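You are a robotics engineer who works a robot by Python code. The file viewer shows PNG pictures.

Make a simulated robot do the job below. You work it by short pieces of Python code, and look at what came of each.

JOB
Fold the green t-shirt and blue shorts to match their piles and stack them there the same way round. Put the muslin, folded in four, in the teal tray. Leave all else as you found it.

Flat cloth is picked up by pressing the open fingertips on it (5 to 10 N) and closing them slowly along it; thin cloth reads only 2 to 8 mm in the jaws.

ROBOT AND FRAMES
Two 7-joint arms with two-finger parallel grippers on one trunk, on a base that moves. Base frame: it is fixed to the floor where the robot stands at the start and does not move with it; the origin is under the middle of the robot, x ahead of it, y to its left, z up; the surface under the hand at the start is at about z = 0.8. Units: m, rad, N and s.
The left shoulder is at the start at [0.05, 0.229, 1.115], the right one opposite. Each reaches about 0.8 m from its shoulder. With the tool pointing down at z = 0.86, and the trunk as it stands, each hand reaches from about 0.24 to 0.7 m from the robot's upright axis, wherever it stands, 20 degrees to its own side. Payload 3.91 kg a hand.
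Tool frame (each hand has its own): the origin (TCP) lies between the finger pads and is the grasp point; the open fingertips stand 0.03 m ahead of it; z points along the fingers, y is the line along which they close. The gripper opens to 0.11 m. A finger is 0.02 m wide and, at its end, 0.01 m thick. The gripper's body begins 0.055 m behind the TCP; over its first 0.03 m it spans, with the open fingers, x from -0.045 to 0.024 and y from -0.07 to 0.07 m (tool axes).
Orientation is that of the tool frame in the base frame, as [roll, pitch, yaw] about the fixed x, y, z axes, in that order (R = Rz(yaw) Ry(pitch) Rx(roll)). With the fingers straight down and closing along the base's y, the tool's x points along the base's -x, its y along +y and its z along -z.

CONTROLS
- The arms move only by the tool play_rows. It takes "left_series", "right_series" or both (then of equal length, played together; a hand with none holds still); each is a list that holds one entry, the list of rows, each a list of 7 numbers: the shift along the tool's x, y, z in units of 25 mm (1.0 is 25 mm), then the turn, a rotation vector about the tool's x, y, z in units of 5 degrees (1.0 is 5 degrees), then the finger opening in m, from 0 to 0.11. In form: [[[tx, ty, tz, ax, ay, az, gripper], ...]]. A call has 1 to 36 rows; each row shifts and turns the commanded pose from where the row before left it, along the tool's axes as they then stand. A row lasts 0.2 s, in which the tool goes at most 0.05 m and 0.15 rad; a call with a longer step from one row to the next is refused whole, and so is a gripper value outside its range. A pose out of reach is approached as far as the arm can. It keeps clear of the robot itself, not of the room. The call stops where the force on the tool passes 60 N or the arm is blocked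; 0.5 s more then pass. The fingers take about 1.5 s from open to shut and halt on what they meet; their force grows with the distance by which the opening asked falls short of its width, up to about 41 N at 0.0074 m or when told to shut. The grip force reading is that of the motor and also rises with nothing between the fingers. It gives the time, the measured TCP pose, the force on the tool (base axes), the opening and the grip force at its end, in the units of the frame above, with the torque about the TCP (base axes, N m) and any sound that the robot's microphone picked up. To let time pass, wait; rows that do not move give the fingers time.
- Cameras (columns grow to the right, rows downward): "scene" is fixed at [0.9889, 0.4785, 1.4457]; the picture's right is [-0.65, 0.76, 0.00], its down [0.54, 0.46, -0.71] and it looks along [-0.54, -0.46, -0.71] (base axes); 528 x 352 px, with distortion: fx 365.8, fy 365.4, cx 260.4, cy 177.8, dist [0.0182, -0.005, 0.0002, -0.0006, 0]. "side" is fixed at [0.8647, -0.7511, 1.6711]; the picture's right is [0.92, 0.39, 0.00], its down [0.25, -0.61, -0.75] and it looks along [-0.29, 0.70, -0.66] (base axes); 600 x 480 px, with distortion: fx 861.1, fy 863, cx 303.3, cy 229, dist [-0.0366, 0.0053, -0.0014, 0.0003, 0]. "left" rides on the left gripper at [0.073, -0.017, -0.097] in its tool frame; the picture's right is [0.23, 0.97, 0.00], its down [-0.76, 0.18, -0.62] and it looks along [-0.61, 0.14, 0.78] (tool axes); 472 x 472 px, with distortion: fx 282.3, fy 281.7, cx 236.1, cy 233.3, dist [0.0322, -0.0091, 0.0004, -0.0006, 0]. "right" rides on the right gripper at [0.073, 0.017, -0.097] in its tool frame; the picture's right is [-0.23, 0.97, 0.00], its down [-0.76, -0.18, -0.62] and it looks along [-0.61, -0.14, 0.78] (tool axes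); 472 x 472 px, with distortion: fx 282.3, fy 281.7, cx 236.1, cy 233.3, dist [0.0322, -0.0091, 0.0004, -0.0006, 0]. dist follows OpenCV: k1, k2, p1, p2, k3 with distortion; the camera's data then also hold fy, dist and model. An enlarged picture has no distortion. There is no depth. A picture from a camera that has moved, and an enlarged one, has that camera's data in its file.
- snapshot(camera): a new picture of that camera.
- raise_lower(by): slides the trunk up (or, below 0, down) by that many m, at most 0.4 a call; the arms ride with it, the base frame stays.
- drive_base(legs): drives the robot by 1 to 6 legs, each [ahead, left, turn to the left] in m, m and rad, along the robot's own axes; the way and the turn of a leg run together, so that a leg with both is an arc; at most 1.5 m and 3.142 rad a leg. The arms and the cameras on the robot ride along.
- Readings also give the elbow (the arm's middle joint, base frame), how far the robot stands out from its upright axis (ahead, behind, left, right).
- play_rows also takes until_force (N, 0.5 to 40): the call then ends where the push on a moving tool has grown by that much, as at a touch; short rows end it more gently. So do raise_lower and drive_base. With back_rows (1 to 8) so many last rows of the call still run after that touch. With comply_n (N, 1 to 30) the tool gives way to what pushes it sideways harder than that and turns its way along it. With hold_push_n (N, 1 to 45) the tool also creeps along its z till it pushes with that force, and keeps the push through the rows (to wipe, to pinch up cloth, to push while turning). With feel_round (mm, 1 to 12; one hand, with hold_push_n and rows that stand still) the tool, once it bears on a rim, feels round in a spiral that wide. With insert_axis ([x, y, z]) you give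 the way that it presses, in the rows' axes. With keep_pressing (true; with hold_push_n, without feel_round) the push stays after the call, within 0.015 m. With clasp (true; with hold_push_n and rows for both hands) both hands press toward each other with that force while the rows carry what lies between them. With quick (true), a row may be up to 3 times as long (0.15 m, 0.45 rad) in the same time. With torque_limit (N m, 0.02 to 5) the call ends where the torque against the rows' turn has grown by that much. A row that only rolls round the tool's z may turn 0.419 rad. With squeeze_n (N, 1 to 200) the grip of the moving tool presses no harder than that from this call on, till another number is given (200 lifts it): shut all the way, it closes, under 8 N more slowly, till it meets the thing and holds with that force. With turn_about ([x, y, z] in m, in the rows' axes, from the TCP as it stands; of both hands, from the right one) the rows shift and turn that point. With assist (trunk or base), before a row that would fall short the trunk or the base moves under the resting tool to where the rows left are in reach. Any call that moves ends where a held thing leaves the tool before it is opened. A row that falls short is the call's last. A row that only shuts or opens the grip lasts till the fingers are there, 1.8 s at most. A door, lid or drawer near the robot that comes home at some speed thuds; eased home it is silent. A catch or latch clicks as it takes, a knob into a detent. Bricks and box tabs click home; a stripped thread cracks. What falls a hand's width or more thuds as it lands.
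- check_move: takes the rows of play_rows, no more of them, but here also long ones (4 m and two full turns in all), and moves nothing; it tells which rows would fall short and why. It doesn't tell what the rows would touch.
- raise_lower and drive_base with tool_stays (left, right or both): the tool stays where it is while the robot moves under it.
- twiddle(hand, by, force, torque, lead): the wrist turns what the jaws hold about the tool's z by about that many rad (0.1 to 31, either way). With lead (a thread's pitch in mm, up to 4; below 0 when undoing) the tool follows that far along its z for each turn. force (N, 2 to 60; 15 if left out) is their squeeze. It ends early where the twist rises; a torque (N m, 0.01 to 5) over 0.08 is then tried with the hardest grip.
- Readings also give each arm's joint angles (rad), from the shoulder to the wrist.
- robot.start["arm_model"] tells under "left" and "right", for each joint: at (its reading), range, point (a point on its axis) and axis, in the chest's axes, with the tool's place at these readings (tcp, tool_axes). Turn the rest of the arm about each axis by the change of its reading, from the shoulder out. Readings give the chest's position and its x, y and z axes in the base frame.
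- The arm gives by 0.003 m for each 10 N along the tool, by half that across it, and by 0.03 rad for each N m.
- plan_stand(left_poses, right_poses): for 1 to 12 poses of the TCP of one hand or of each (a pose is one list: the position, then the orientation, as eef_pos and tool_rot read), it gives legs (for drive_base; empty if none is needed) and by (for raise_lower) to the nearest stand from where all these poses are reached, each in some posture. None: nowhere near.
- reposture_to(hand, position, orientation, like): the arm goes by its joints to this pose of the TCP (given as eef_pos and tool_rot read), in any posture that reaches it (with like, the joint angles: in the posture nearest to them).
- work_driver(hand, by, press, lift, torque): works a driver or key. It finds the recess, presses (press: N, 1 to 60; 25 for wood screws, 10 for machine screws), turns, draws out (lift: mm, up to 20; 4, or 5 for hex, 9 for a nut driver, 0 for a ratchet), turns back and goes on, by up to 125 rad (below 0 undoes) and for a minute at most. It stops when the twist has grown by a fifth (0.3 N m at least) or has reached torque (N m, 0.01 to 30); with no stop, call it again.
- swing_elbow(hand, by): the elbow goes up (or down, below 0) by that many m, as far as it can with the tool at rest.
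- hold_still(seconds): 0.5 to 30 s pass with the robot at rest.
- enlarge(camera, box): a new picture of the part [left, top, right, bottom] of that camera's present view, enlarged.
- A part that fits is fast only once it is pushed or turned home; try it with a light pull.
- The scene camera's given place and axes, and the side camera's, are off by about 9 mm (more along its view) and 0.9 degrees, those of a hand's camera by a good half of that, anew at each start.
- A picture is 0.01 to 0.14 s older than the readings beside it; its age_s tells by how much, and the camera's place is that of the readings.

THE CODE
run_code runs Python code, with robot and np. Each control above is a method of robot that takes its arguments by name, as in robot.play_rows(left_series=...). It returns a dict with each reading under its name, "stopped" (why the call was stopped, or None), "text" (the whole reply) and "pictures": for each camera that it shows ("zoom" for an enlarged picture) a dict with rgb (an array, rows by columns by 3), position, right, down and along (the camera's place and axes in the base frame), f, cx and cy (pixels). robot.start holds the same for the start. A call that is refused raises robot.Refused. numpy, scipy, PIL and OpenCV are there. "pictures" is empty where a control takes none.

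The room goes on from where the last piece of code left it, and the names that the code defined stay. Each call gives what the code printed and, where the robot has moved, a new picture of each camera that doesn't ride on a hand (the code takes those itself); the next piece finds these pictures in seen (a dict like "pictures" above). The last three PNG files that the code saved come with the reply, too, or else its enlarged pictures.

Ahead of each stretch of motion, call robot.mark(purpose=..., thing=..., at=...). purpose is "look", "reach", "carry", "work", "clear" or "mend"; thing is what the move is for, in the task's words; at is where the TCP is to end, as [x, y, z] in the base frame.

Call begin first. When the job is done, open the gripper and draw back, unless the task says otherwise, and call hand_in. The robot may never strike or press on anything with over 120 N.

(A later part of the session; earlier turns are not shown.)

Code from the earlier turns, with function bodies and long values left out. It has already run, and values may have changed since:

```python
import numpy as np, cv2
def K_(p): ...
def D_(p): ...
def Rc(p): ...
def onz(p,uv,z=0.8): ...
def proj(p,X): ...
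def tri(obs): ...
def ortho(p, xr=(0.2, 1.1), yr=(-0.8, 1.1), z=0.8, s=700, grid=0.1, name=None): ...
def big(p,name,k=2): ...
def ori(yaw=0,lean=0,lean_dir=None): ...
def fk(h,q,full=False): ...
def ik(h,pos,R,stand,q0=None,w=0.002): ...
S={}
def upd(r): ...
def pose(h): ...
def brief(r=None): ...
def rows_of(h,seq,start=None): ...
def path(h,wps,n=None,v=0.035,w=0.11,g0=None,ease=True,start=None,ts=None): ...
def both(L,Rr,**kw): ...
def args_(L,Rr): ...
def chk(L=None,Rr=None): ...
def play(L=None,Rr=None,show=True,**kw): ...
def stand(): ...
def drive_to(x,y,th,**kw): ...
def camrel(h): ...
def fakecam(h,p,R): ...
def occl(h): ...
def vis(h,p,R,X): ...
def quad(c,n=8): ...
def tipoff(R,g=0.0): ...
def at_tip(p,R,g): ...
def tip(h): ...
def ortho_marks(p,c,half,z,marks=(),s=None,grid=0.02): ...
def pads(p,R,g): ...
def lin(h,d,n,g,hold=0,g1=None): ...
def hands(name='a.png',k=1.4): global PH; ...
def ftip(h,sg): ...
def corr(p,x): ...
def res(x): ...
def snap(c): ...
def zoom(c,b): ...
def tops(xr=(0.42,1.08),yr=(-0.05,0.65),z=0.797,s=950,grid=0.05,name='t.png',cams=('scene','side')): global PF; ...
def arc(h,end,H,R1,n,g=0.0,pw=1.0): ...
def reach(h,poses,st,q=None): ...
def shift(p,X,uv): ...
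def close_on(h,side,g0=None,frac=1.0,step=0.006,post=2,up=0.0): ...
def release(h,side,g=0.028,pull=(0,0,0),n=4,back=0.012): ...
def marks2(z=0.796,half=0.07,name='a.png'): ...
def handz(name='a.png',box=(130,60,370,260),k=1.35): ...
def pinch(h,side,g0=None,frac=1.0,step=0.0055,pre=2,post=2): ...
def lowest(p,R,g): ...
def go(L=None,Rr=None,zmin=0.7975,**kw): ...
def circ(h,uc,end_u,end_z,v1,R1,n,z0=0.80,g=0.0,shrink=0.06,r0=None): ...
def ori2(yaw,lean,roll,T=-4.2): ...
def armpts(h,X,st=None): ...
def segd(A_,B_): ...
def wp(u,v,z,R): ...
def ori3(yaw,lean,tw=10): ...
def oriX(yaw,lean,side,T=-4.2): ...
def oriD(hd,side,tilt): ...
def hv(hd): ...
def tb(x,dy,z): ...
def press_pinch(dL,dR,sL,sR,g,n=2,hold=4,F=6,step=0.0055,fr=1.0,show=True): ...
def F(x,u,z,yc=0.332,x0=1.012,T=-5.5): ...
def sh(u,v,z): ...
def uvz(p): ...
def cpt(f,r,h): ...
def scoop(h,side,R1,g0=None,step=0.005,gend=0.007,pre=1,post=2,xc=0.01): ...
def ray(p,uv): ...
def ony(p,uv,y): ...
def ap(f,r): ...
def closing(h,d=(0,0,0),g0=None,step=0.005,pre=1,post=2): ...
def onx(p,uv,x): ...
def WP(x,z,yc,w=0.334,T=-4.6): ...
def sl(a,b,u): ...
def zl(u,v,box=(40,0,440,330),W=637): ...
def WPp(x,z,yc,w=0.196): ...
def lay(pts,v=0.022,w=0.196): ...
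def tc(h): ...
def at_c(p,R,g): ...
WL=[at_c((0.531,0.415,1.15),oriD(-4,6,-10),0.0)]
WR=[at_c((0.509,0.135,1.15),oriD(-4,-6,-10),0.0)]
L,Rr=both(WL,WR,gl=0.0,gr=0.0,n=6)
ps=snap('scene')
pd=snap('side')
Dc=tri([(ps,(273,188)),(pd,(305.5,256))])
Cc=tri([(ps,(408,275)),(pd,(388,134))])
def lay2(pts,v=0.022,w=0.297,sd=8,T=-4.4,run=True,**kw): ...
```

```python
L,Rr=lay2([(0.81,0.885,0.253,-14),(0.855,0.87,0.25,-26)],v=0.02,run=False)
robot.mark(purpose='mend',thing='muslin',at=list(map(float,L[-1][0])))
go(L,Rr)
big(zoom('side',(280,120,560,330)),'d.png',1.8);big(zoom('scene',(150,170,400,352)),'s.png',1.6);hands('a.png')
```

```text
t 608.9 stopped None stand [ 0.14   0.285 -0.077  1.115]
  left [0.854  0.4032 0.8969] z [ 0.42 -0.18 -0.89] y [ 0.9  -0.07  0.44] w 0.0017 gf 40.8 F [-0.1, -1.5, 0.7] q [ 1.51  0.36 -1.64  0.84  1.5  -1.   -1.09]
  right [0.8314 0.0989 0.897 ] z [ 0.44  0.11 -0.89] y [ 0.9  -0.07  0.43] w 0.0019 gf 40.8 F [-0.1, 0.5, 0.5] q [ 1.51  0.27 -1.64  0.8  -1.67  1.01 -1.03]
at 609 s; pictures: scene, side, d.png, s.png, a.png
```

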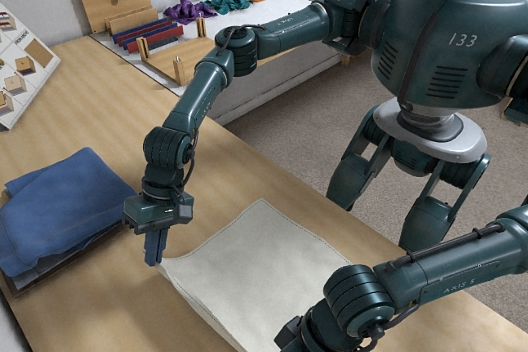

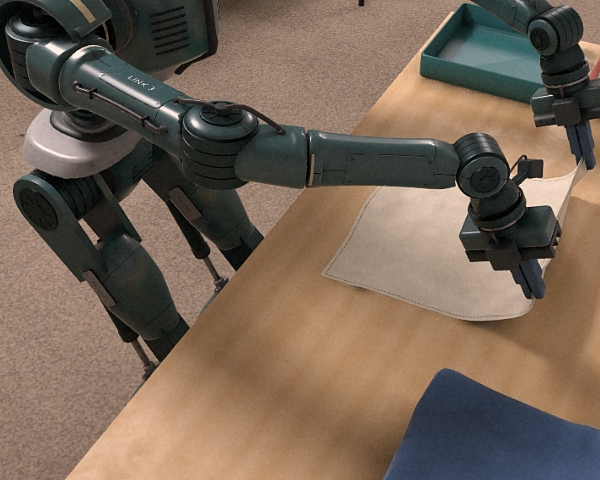

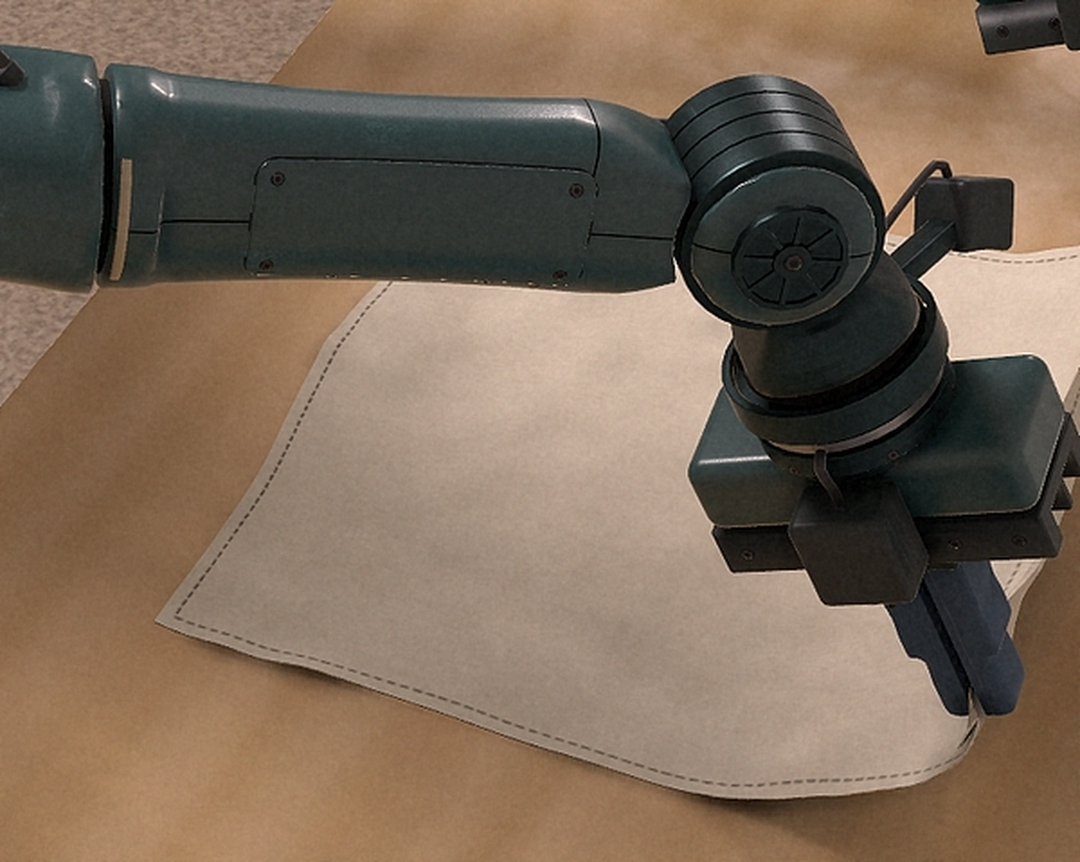

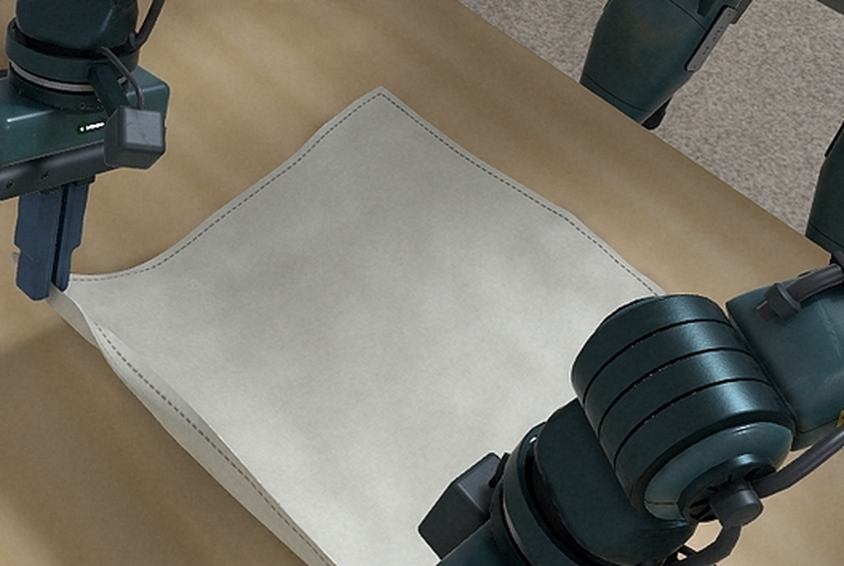

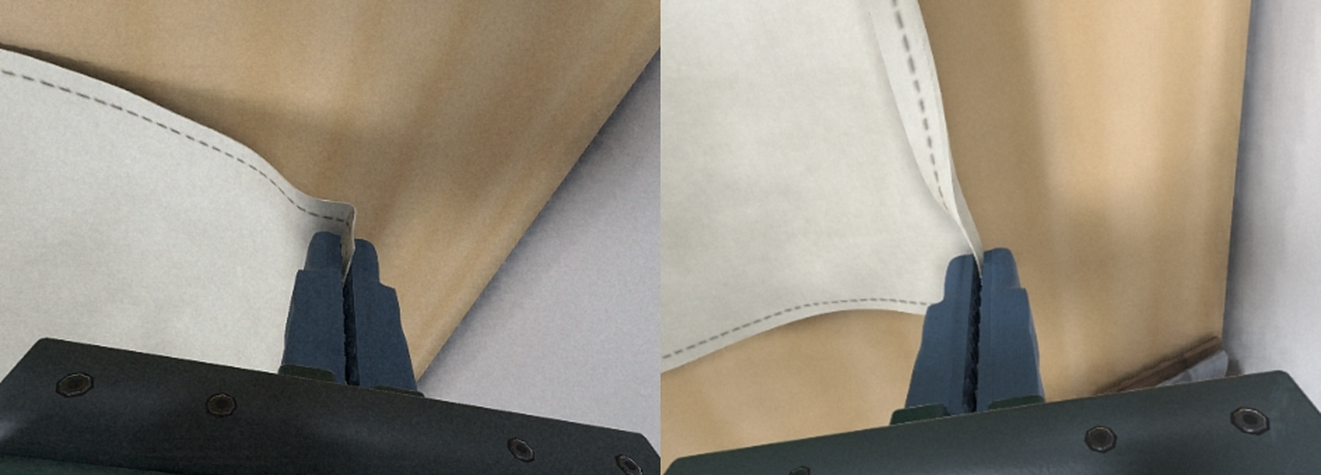

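```python
ps=snap('scene');pd=snap('side')
print(onz(ps,(262,198.5),0.795).round(3),onz(pd,(320.5,274.5),0.795).round(3))
L,Rr=lay2([(0.80,0.90,0.253,-24),(0.72,0.915,0.258,-26),(0.65,0.878,0.263,-30),(0.612,0.835,0.266,-32)],v=0.022,sd=12,run=False)
robot.mark(purpose='work',thing='muslin',at=list(map(float,L[-1][0])))
go(L,Rr)
tops(xr=(0.48,0.85),yr=(0.02,0.52),z=0.795,s=1100);hands('a.png');big(zoom('side',(280,120,560,330)),'d.png',1.6)
```

```text
[0.546 0.102 0.795] [0.542 0.098 0.795]
t 612.8 stopped None stand [ 0.14   0.285 -0.077  1.115]
  left [0.608  0.4212 0.86  ] z [ 0.5  -0.24 -0.83] y [ 0.85 -0.07  0.52] w 0.0017 gf 40.9 F [-0.2, -1.9, 1.1] q [ 1.46  0.98 -1.79  2.16  0.83 -0.99 -0.22]
  right [0.5844 0.112  0.859 ] z [ 0.54  0.17 -0.83] y [ 0.84 -0.06  0.53] w 0.0019 gf 40.4 F [-0.4, 0.7, 0.7] q [ 1.45  0.87 -1.79  2.15 -2.35  1.04 -0.12]
at 613 s; pictures: scene, side, t.png, a.png, d.png
```

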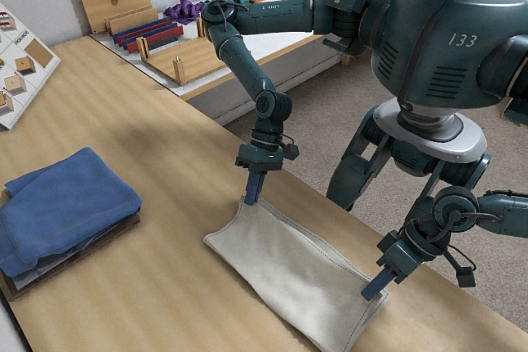

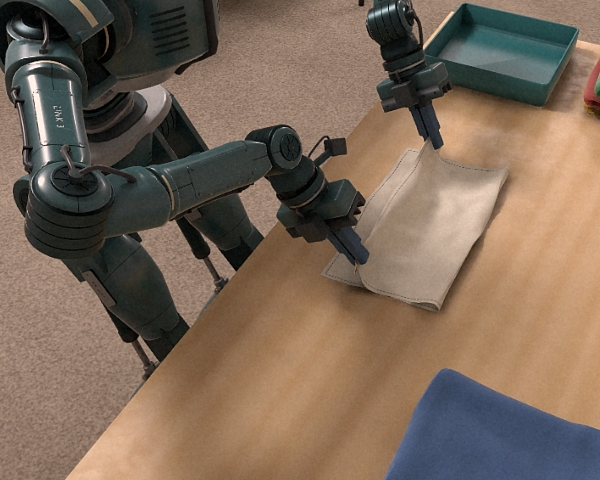

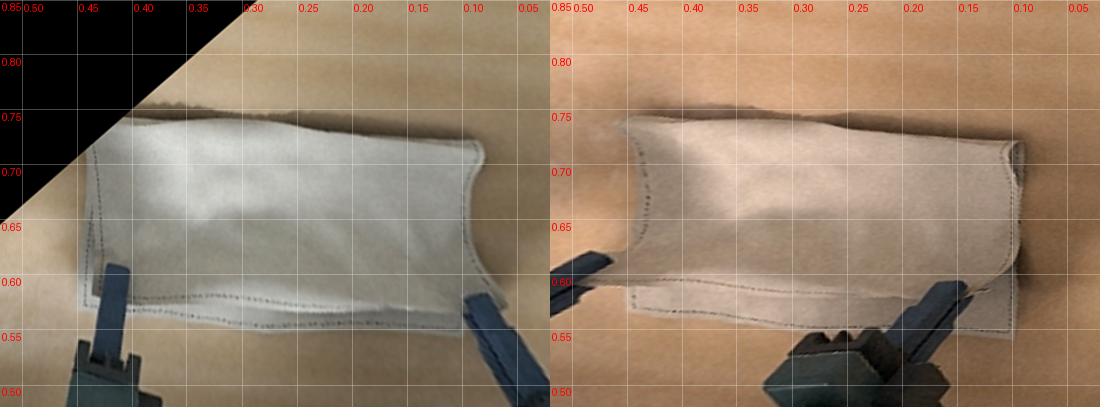

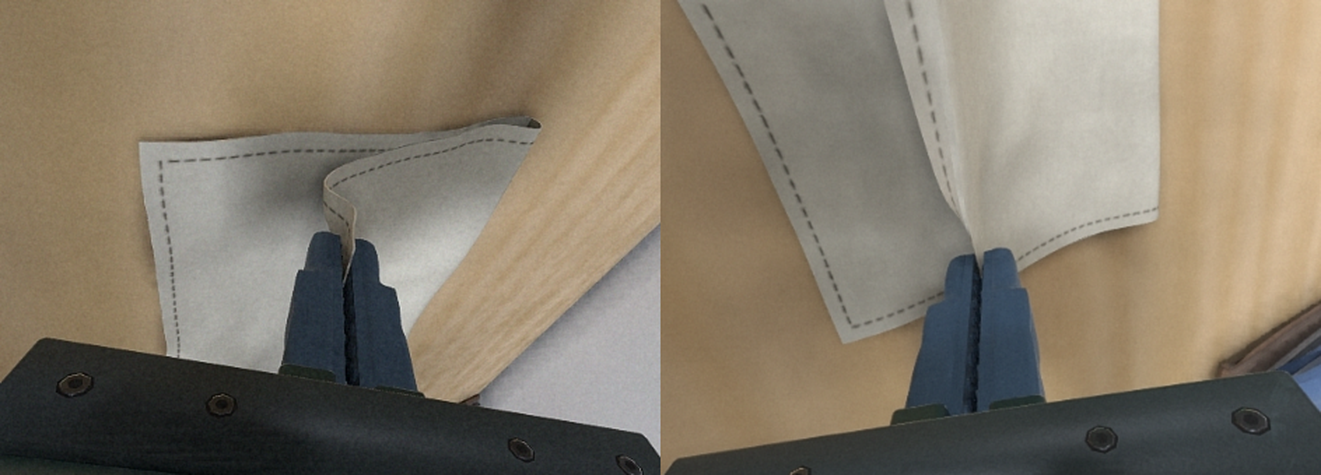

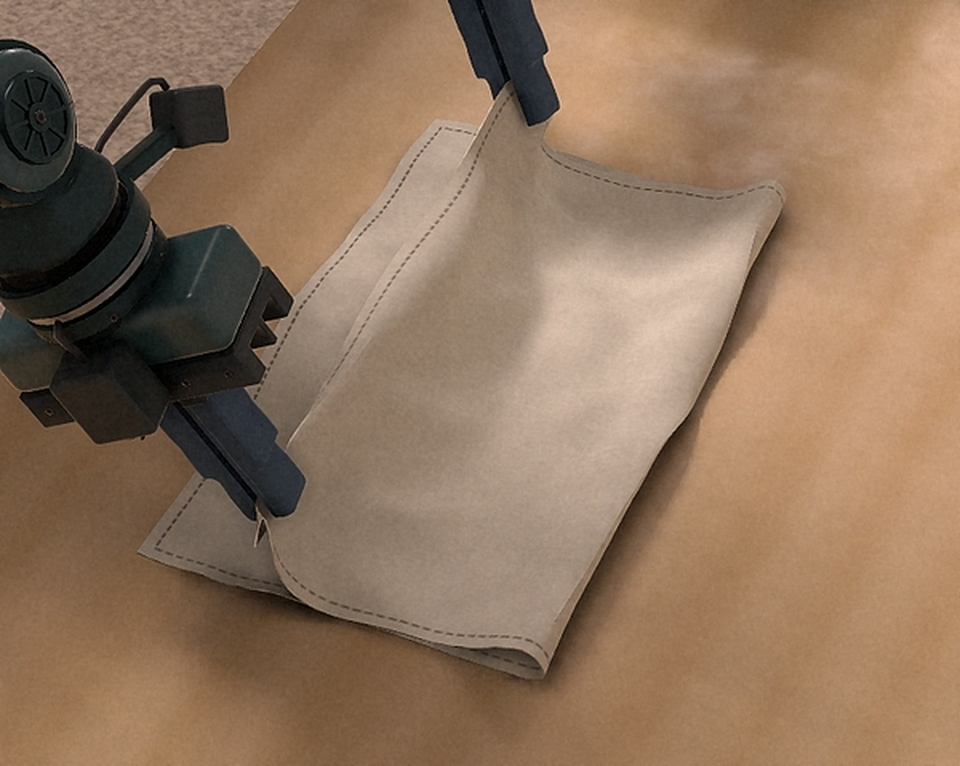

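```python
L,Rr=lay2([(0.594,0.818,0.271,-34),(0.580,0.809,0.273,-36)],v=0.009,sd=12,w=0.299,run=False)
robot.mark(purpose='work',thing='muslin',at=list(map(float,L[-1][0])))
go(L,Rr)
tops(xr=(0.48,0.85),yr=(0.02,0.52),z=0.797,s=1100);handz('a.png',box=(100,40,400,280));big(zoom('side',(280,120,560,330)),'d.png',1.6)
```

```text
t 615.4 stopped None stand [ 0.14   0.285 -0.077  1.117]
  left [0.5755 0.4301 0.8323] z [ 0.56 -0.25 -0.79] y [ 0.8  -0.06  0.59] w 0.0017 gf 40.8 F [-0.5, -2.6, 1.2] q [ 1.33  1.05 -1.83  2.26  0.52 -0.98 -0.07]
  right [0.5512 0.1195 0.8324] z [ 0.59  0.16 -0.79] y [ 0.81 -0.06  0.59] w 0.0019 gf 41.1 F [-0.3, 0.9, 0.5] q [ 1.34  0.88 -1.83  2.24 -2.63  1.08  0.04]
at 615 s; pictures: scene, side, t.png, a.png, d.png
```

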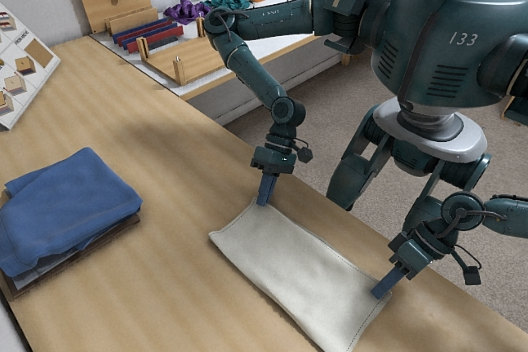

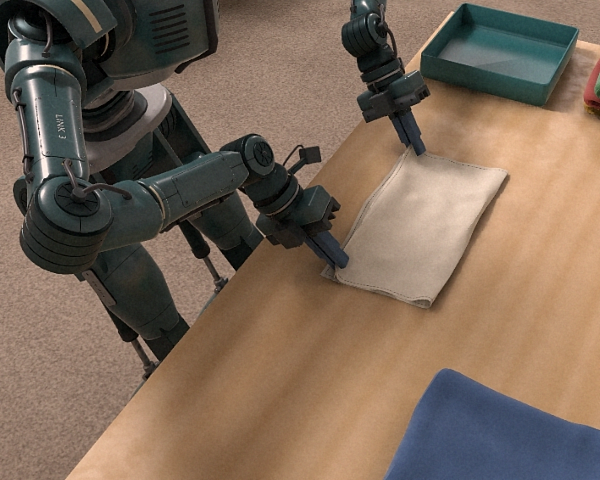

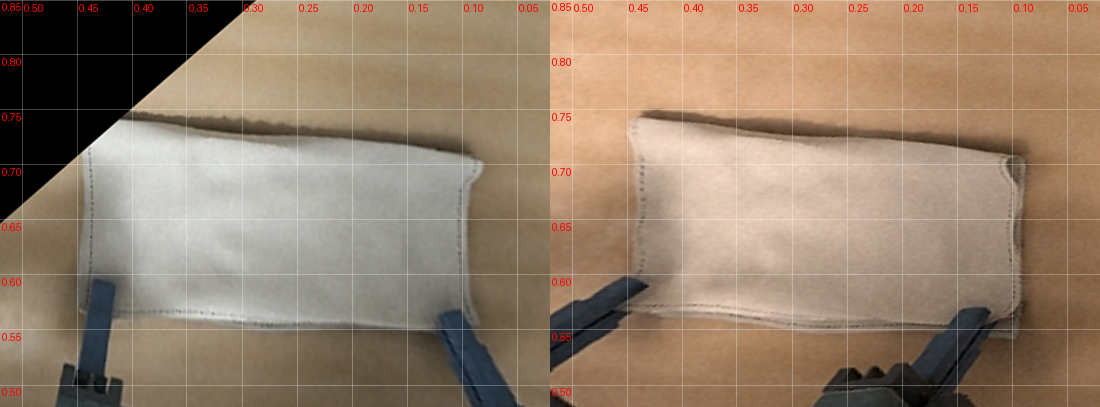

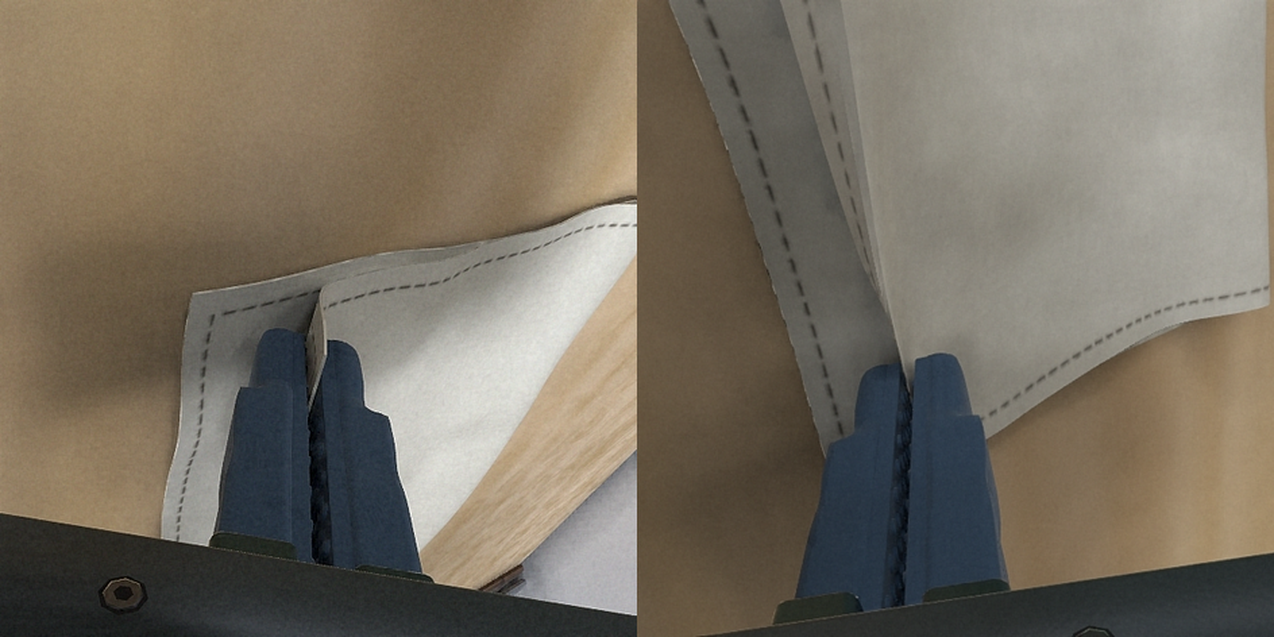

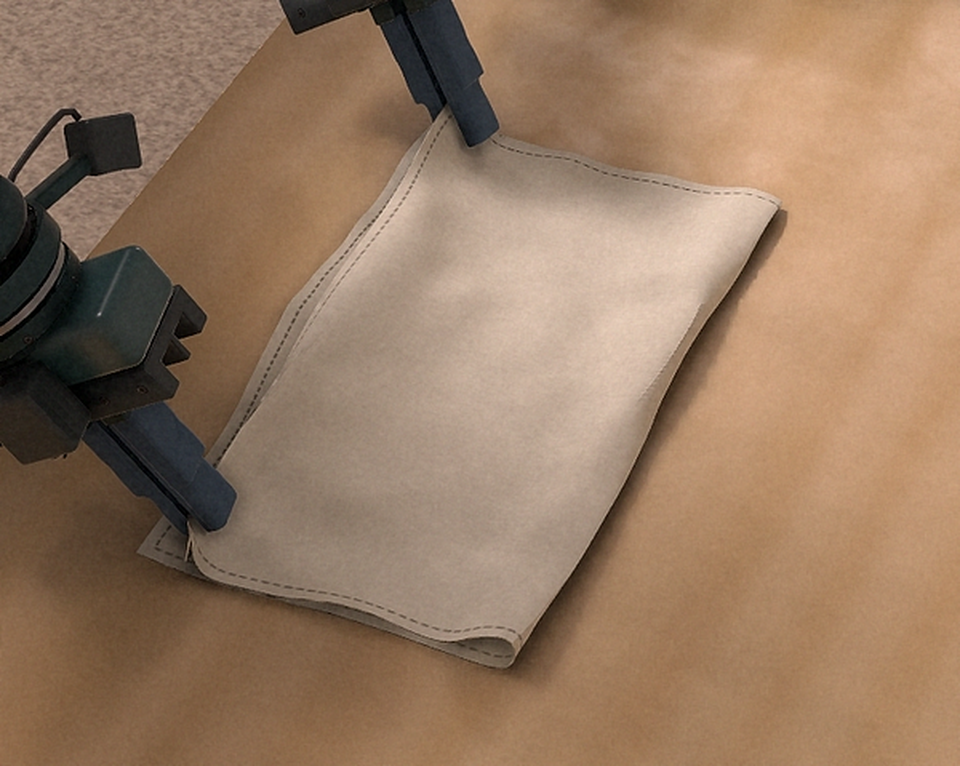

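```python
def rel2(h,g=0.022):
    p,R=pose(h);o=[]
    for gi,bk,up in [(0.013,0,0),(0.018,0.003,0),(g,0.012,0.001),(g,0.026,0.003),(g,0.04,0.012)]:
        o.append((p+R.apply([0,gi/2*0.9-0.001,0])+np.array([-bk,bk*0.07,up]),R,gi))
    return o
L=rel2('left');Rr=rel2('right')
L2=path('left',[at_c((0.57,0.435,0.875),oriD(-15,12,-22),0.035),at_c((0.65,0.39,0.90),oriD(-55,10,-2),0.052)],n=10,g0=0.022,start=L[-1][:2])
R2=path('right',[at_c((0.545,0.12,0.875),oriD(-15,-13,-22),0.035),at_c((0.56,0.15,0.90),oriD(-55,-14,2),0.052)],n=10,g0=0.022,start=Rr[-1][:2])
robot.mark(purpose='clear',thing='muslin',at=list(map(float,L2[-1][0])))
go(L+L2,Rr+R2)
tops(xr=(0.48,0.85),yr=(0.02,0.52),z=0.797,s=1100);hands('a.png');big(zoom('side',(280,120,560,330)),'d.png',1.6)
```

```text
t 619.0 stopped None stand [ 0.14   0.285 -0.077  1.118]
  left [0.6533 0.3939 0.93  ] z [-0.13 -0.13 -0.98] y [ 0.57 -0.82  0.03] w 0.0506 gf 0.1 F [0.0, -0.1, 0.2] q [ 1.67  0.6  -1.72  1.48  1.84 -1.46 -1.61]
  right [0.5543 0.1449 0.9288] z [ 0.18  0.17 -0.97] y [ 0.57 -0.82 -0.03] w 0.0523 gf 0.1 F [-0.1, 0.6, 0.1] q [ 1.53  0.75 -1.54  2.04 -1.71  1.37  0.62]
at 619 s; pictures: scene, side, t.png, a.png, d.png
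```

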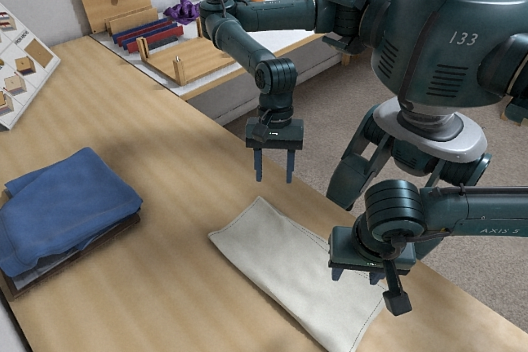

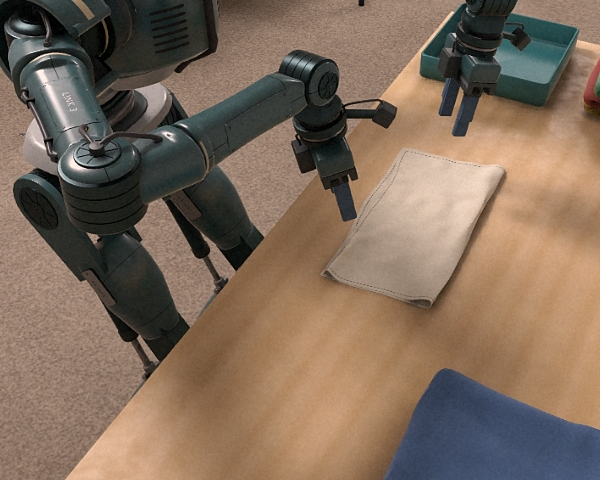

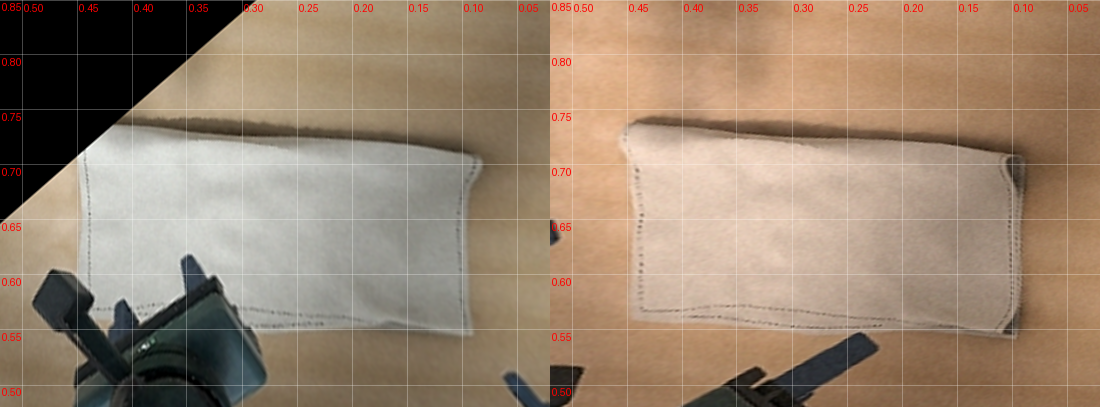

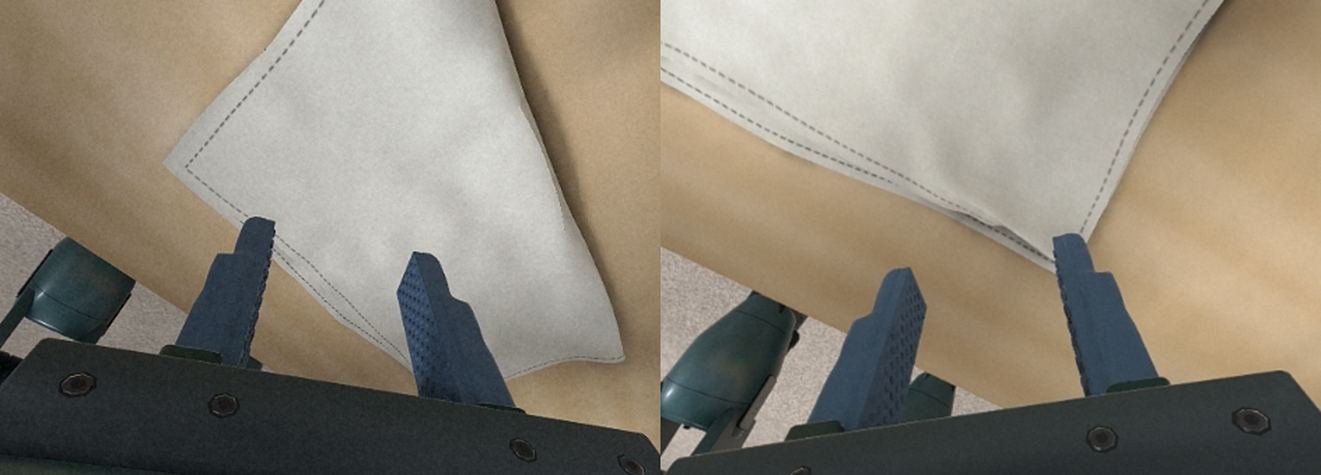

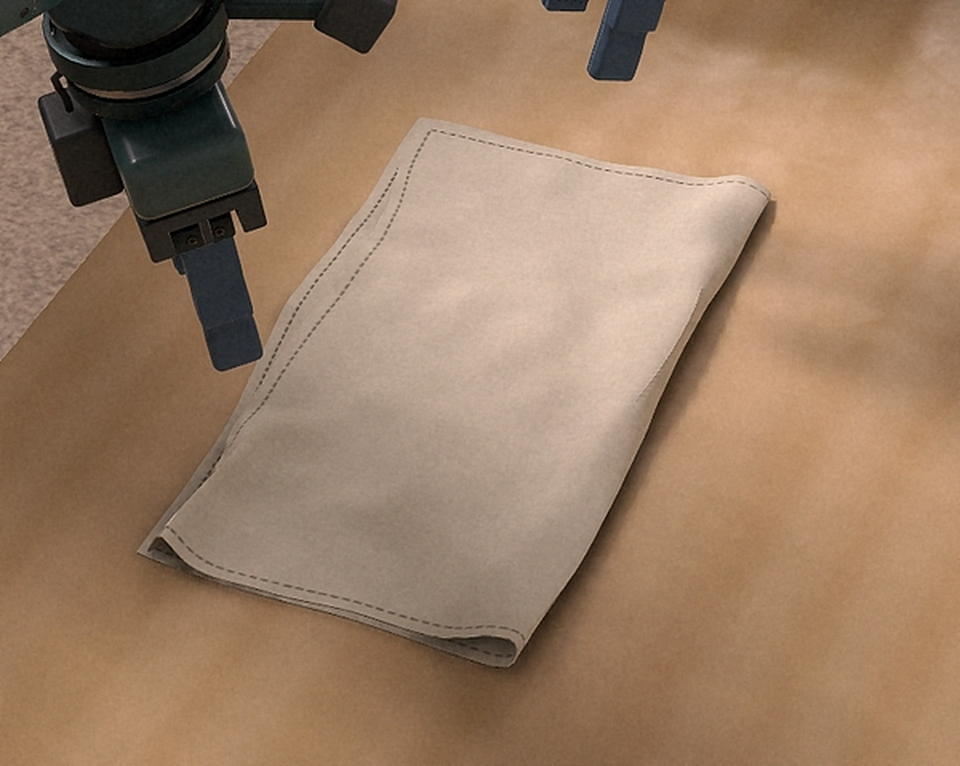

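```python
RL=oriD(-93,11,0);RR=oriD(-93,-12,0)
WL=[at_c((0.70,0.31,0.87),oriD(-82,11,0),0.052),at_c((0.699,0.268,0.828),RL,0.052)]
WR=[at_c((0.572,0.23,0.87),oriD(-82,-13,0),0.052),at_c((0.585,0.271,0.828),RR,0.052)]
L,Rr=both(WL,WR,v=0.025)
robot.mark(purpose='reach',thing='muslin',at=list(map(float,L[-1][0])))
go(L,Rr)
marks2(z=0.797,half=0.19); big(snap('side'),'d.png',1.5)
```

```text
t 621.5 stopped None stand [ 0.14   0.284 -0.077  1.117]
  left [0.7056 0.2682 0.8579] z [-0.19  0.01 -0.98] y [-0.05 -1.   -0.  ] w 0.0506 gf 0.0 F [0.1, 0.0, 0.1] q [ 1.49 -0.04 -1.73  0.64  1.78 -1.56 -2.44]
  right [0.5785 0.2711 0.8576] z [ 0.21 -0.01 -0.98] y [-0.05 -1.    0.  ] w 0.0523 gf 0.0 F [-0.5, 0.4, 0.6] q [ 1.44  0.22 -1.65  1.7  -1.93  1.46  1.48]
at 621 s; pictures: scene, side, a.png, d.png
```

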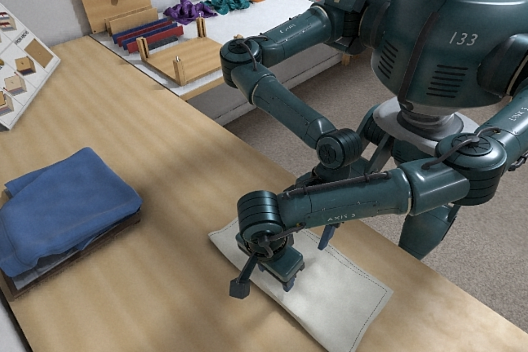

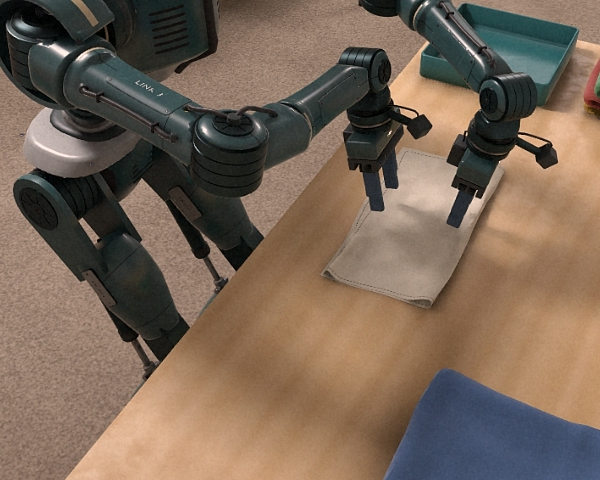

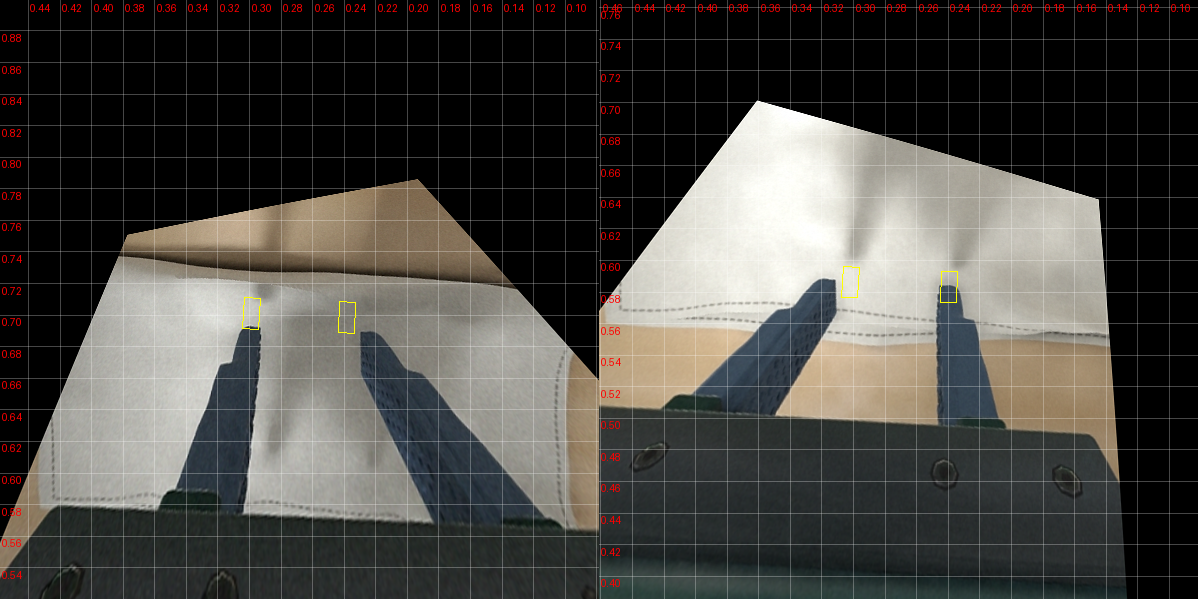

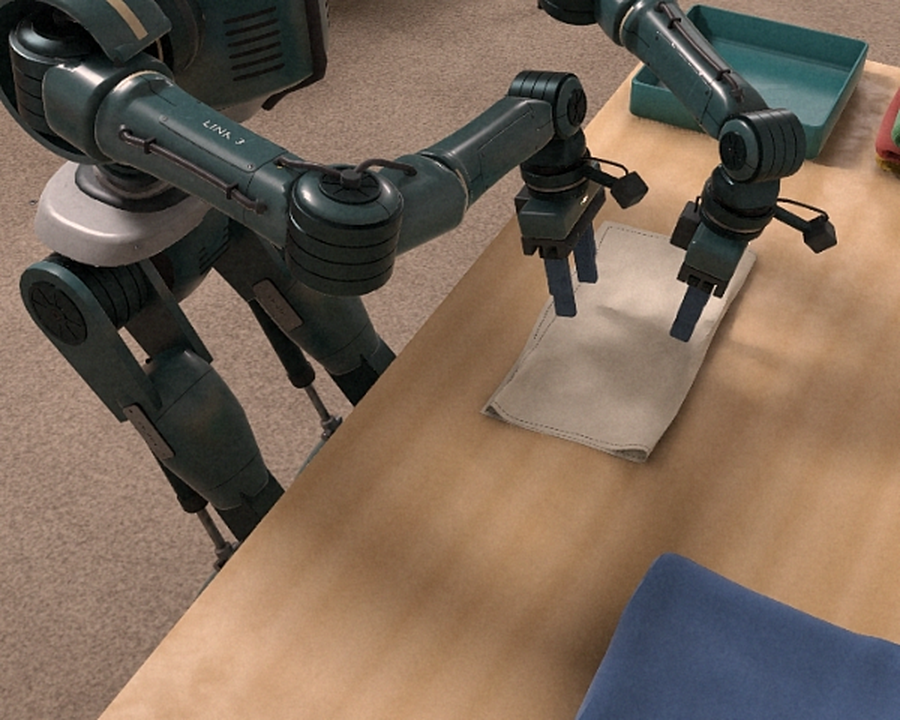

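```python
RL=oriD(-93,7,0);RR=oriD(-93,-11,0)
L,Rr=both([at_c((0.701,0.267,0.805),RL,0.052)],[at_c((0.583,0.271,0.805),RR,0.052)],n=3)
robot.mark(purpose='reach',thing='muslin',at=list(map(float,L[-1][0])))
if go(L,Rr):
    r=go(lin('left',(0,0,-0.004),2,0.052,4),lin('right',(0,0,-0.004),2,0.052,4),hold_push_n=8,zmin=0.791)
    print(tip('left').round(4),tip('right').round(4));handz('b.png',box=(80,40,420,290))
    if r and all(S[h+'_force'][2]>5 for h in('left','right')):
        play(closing('left',g0=0.052,step=0.0045),closing('right',g0=0.052,step=0.0045),hold_push_n=8)
        print(tip('left').round(4),tip('right').round(4));handz('a.png',box=(80,40,420,290))
        big(zoom('side',(280,120,560,330)),'d.png',1.6)
```

```text
t 622.6 stopped None stand [ 0.14   0.284 -0.077  1.117]
  left [0.7047 0.2665 0.8352] z [-0.11  0.   -0.99] y [-0.05 -1.    0.  ] w 0.0506 gf 0.1 F [0.1, -0.1, -0.2] q [ 1.47  0.02 -1.75  0.77  1.72 -1.45 -2.38]
  right [0.5776 0.2712 0.8342] z [ 0.19 -0.01 -0.98] y [-0.05 -1.   -0.  ] w 0.0523 gf 0.1 F [0.0, 0.2, 0.4] q [ 1.39  0.21 -1.67  1.66 -1.94  1.43  1.47]
t 624.2 stopped None stand [ 0.139  0.285 -0.077  1.117]
  left [0.7036 0.2661 0.8257] z [-0.11  0.   -0.99] y [-0.05 -1.    0.01] w 0.0506 gf 0.0 F [-1.0, 0.9, 8.9] q [ 1.45  0.01 -1.75  0.76  1.7  -1.44 -2.38]
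  right [0.5773 0.2716 0.8294] z [ 0.19 -0.01 -0.98] y [-0.05 -1.   -0.  ] w 0.0523 gf 0.0 F [0.4, -0.3, 6.5] q [ 1.38  0.21 -1.68  1.66 -1.96  1.42  1.47]
[0.7076 0.2657 0.7951] [0.5731 0.2719 0.7981]
t 633.6 stopped None stand [ 0.139  0.285 -0.077  1.117]
  left [0.7028 0.2651 0.8257] z [-0.11  0.   -0.99] y [-0.06 -1.    0.  ] w 0.0014 gf 41.2 F [-0.6, -1.7, 6.2] q [ 1.44  0.01 -1.74  0.76  1.69 -1.44 -2.38]
  right [0.5779 0.2721 0.8294] z [ 0.19 -0.   -0.98] y [-0.05 -1.   -0.01] w 0.0031 gf 4.5 F [-0.4, 1.2, 10.1] q [ 1.38  0.21 -1.68  1.66 -1.96  1.42  1.48]
[0.7068 0.2648 0.7951] [0.574  0.2725 0.798 ]
at 634 s; pictures: scene, side, b.png, a.png, d.png
```

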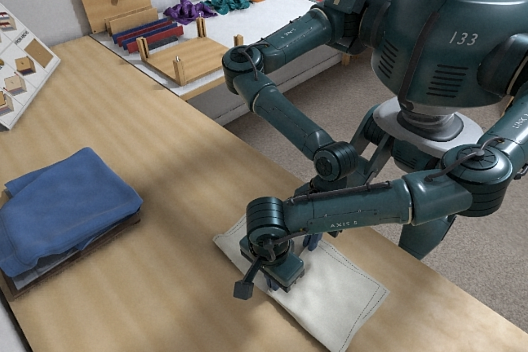

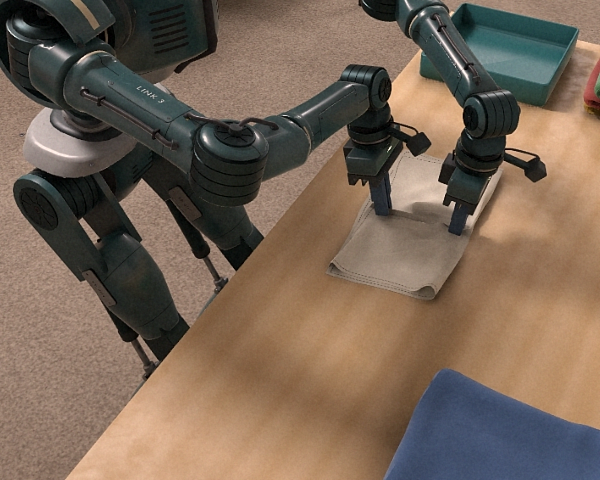

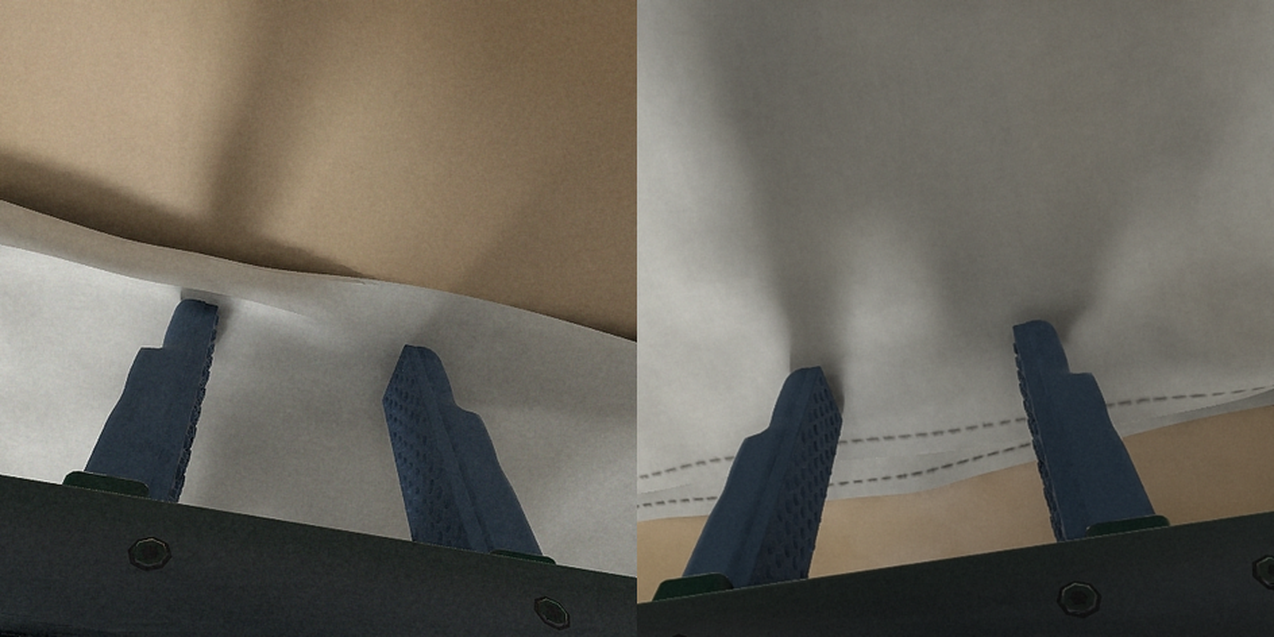

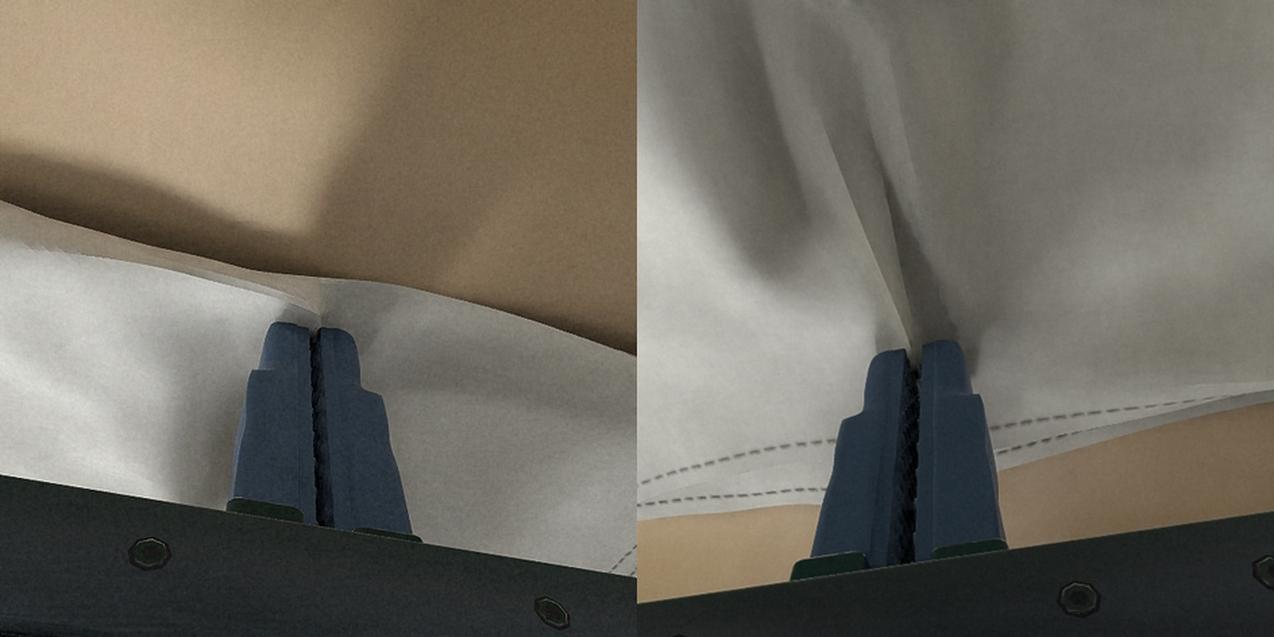

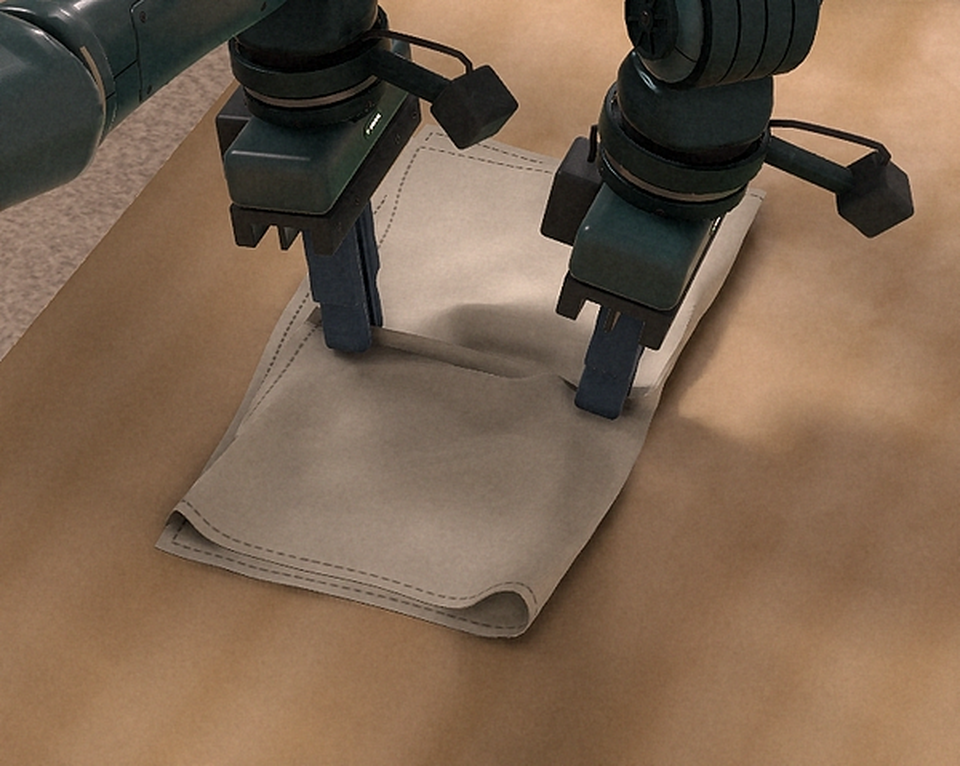

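```python
robot.mark(purpose='mend',thing='muslin',at=list(map(float,pose('left')[0])))
gs=[0.012,0.016,0.020,0.024,0.028,0.032,0.032]
play([pose('left')+(g,) for g in gs],[pose('right')+(g,) for g in gs])
handz('a.png',box=(80,40,420,290));big(zoom('side',(280,120,560,330)),'d.png',1.6);tops(xr=(0.48,0.85),yr=(0.02,0.52),z=0.797,s=1100)
```

```text
t 641.2 stopped None stand [ 0.14   0.285 -0.077  1.117]
  left [0.7025 0.2652 0.8262] z [-0.11  0.   -0.99] y [-0.06 -1.    0.  ] w 0.0317 gf 0.1 F [-0.1, -0.1, 0.4] q [ 1.45  0.02 -1.74  0.78  1.68 -1.44 -2.37]
  right [0.5783 0.272  0.8299] z [ 0.19 -0.01 -0.98] y [-0.06 -1.   -0.  ] w 0.0317 gf 0.1 F [-0.4, 0.5, 0.7] q [ 1.38  0.21 -1.68  1.66 -1.96  1.42  1.48]
at 641 s; pictures: scene, side, a.png, d.png, t.png
```

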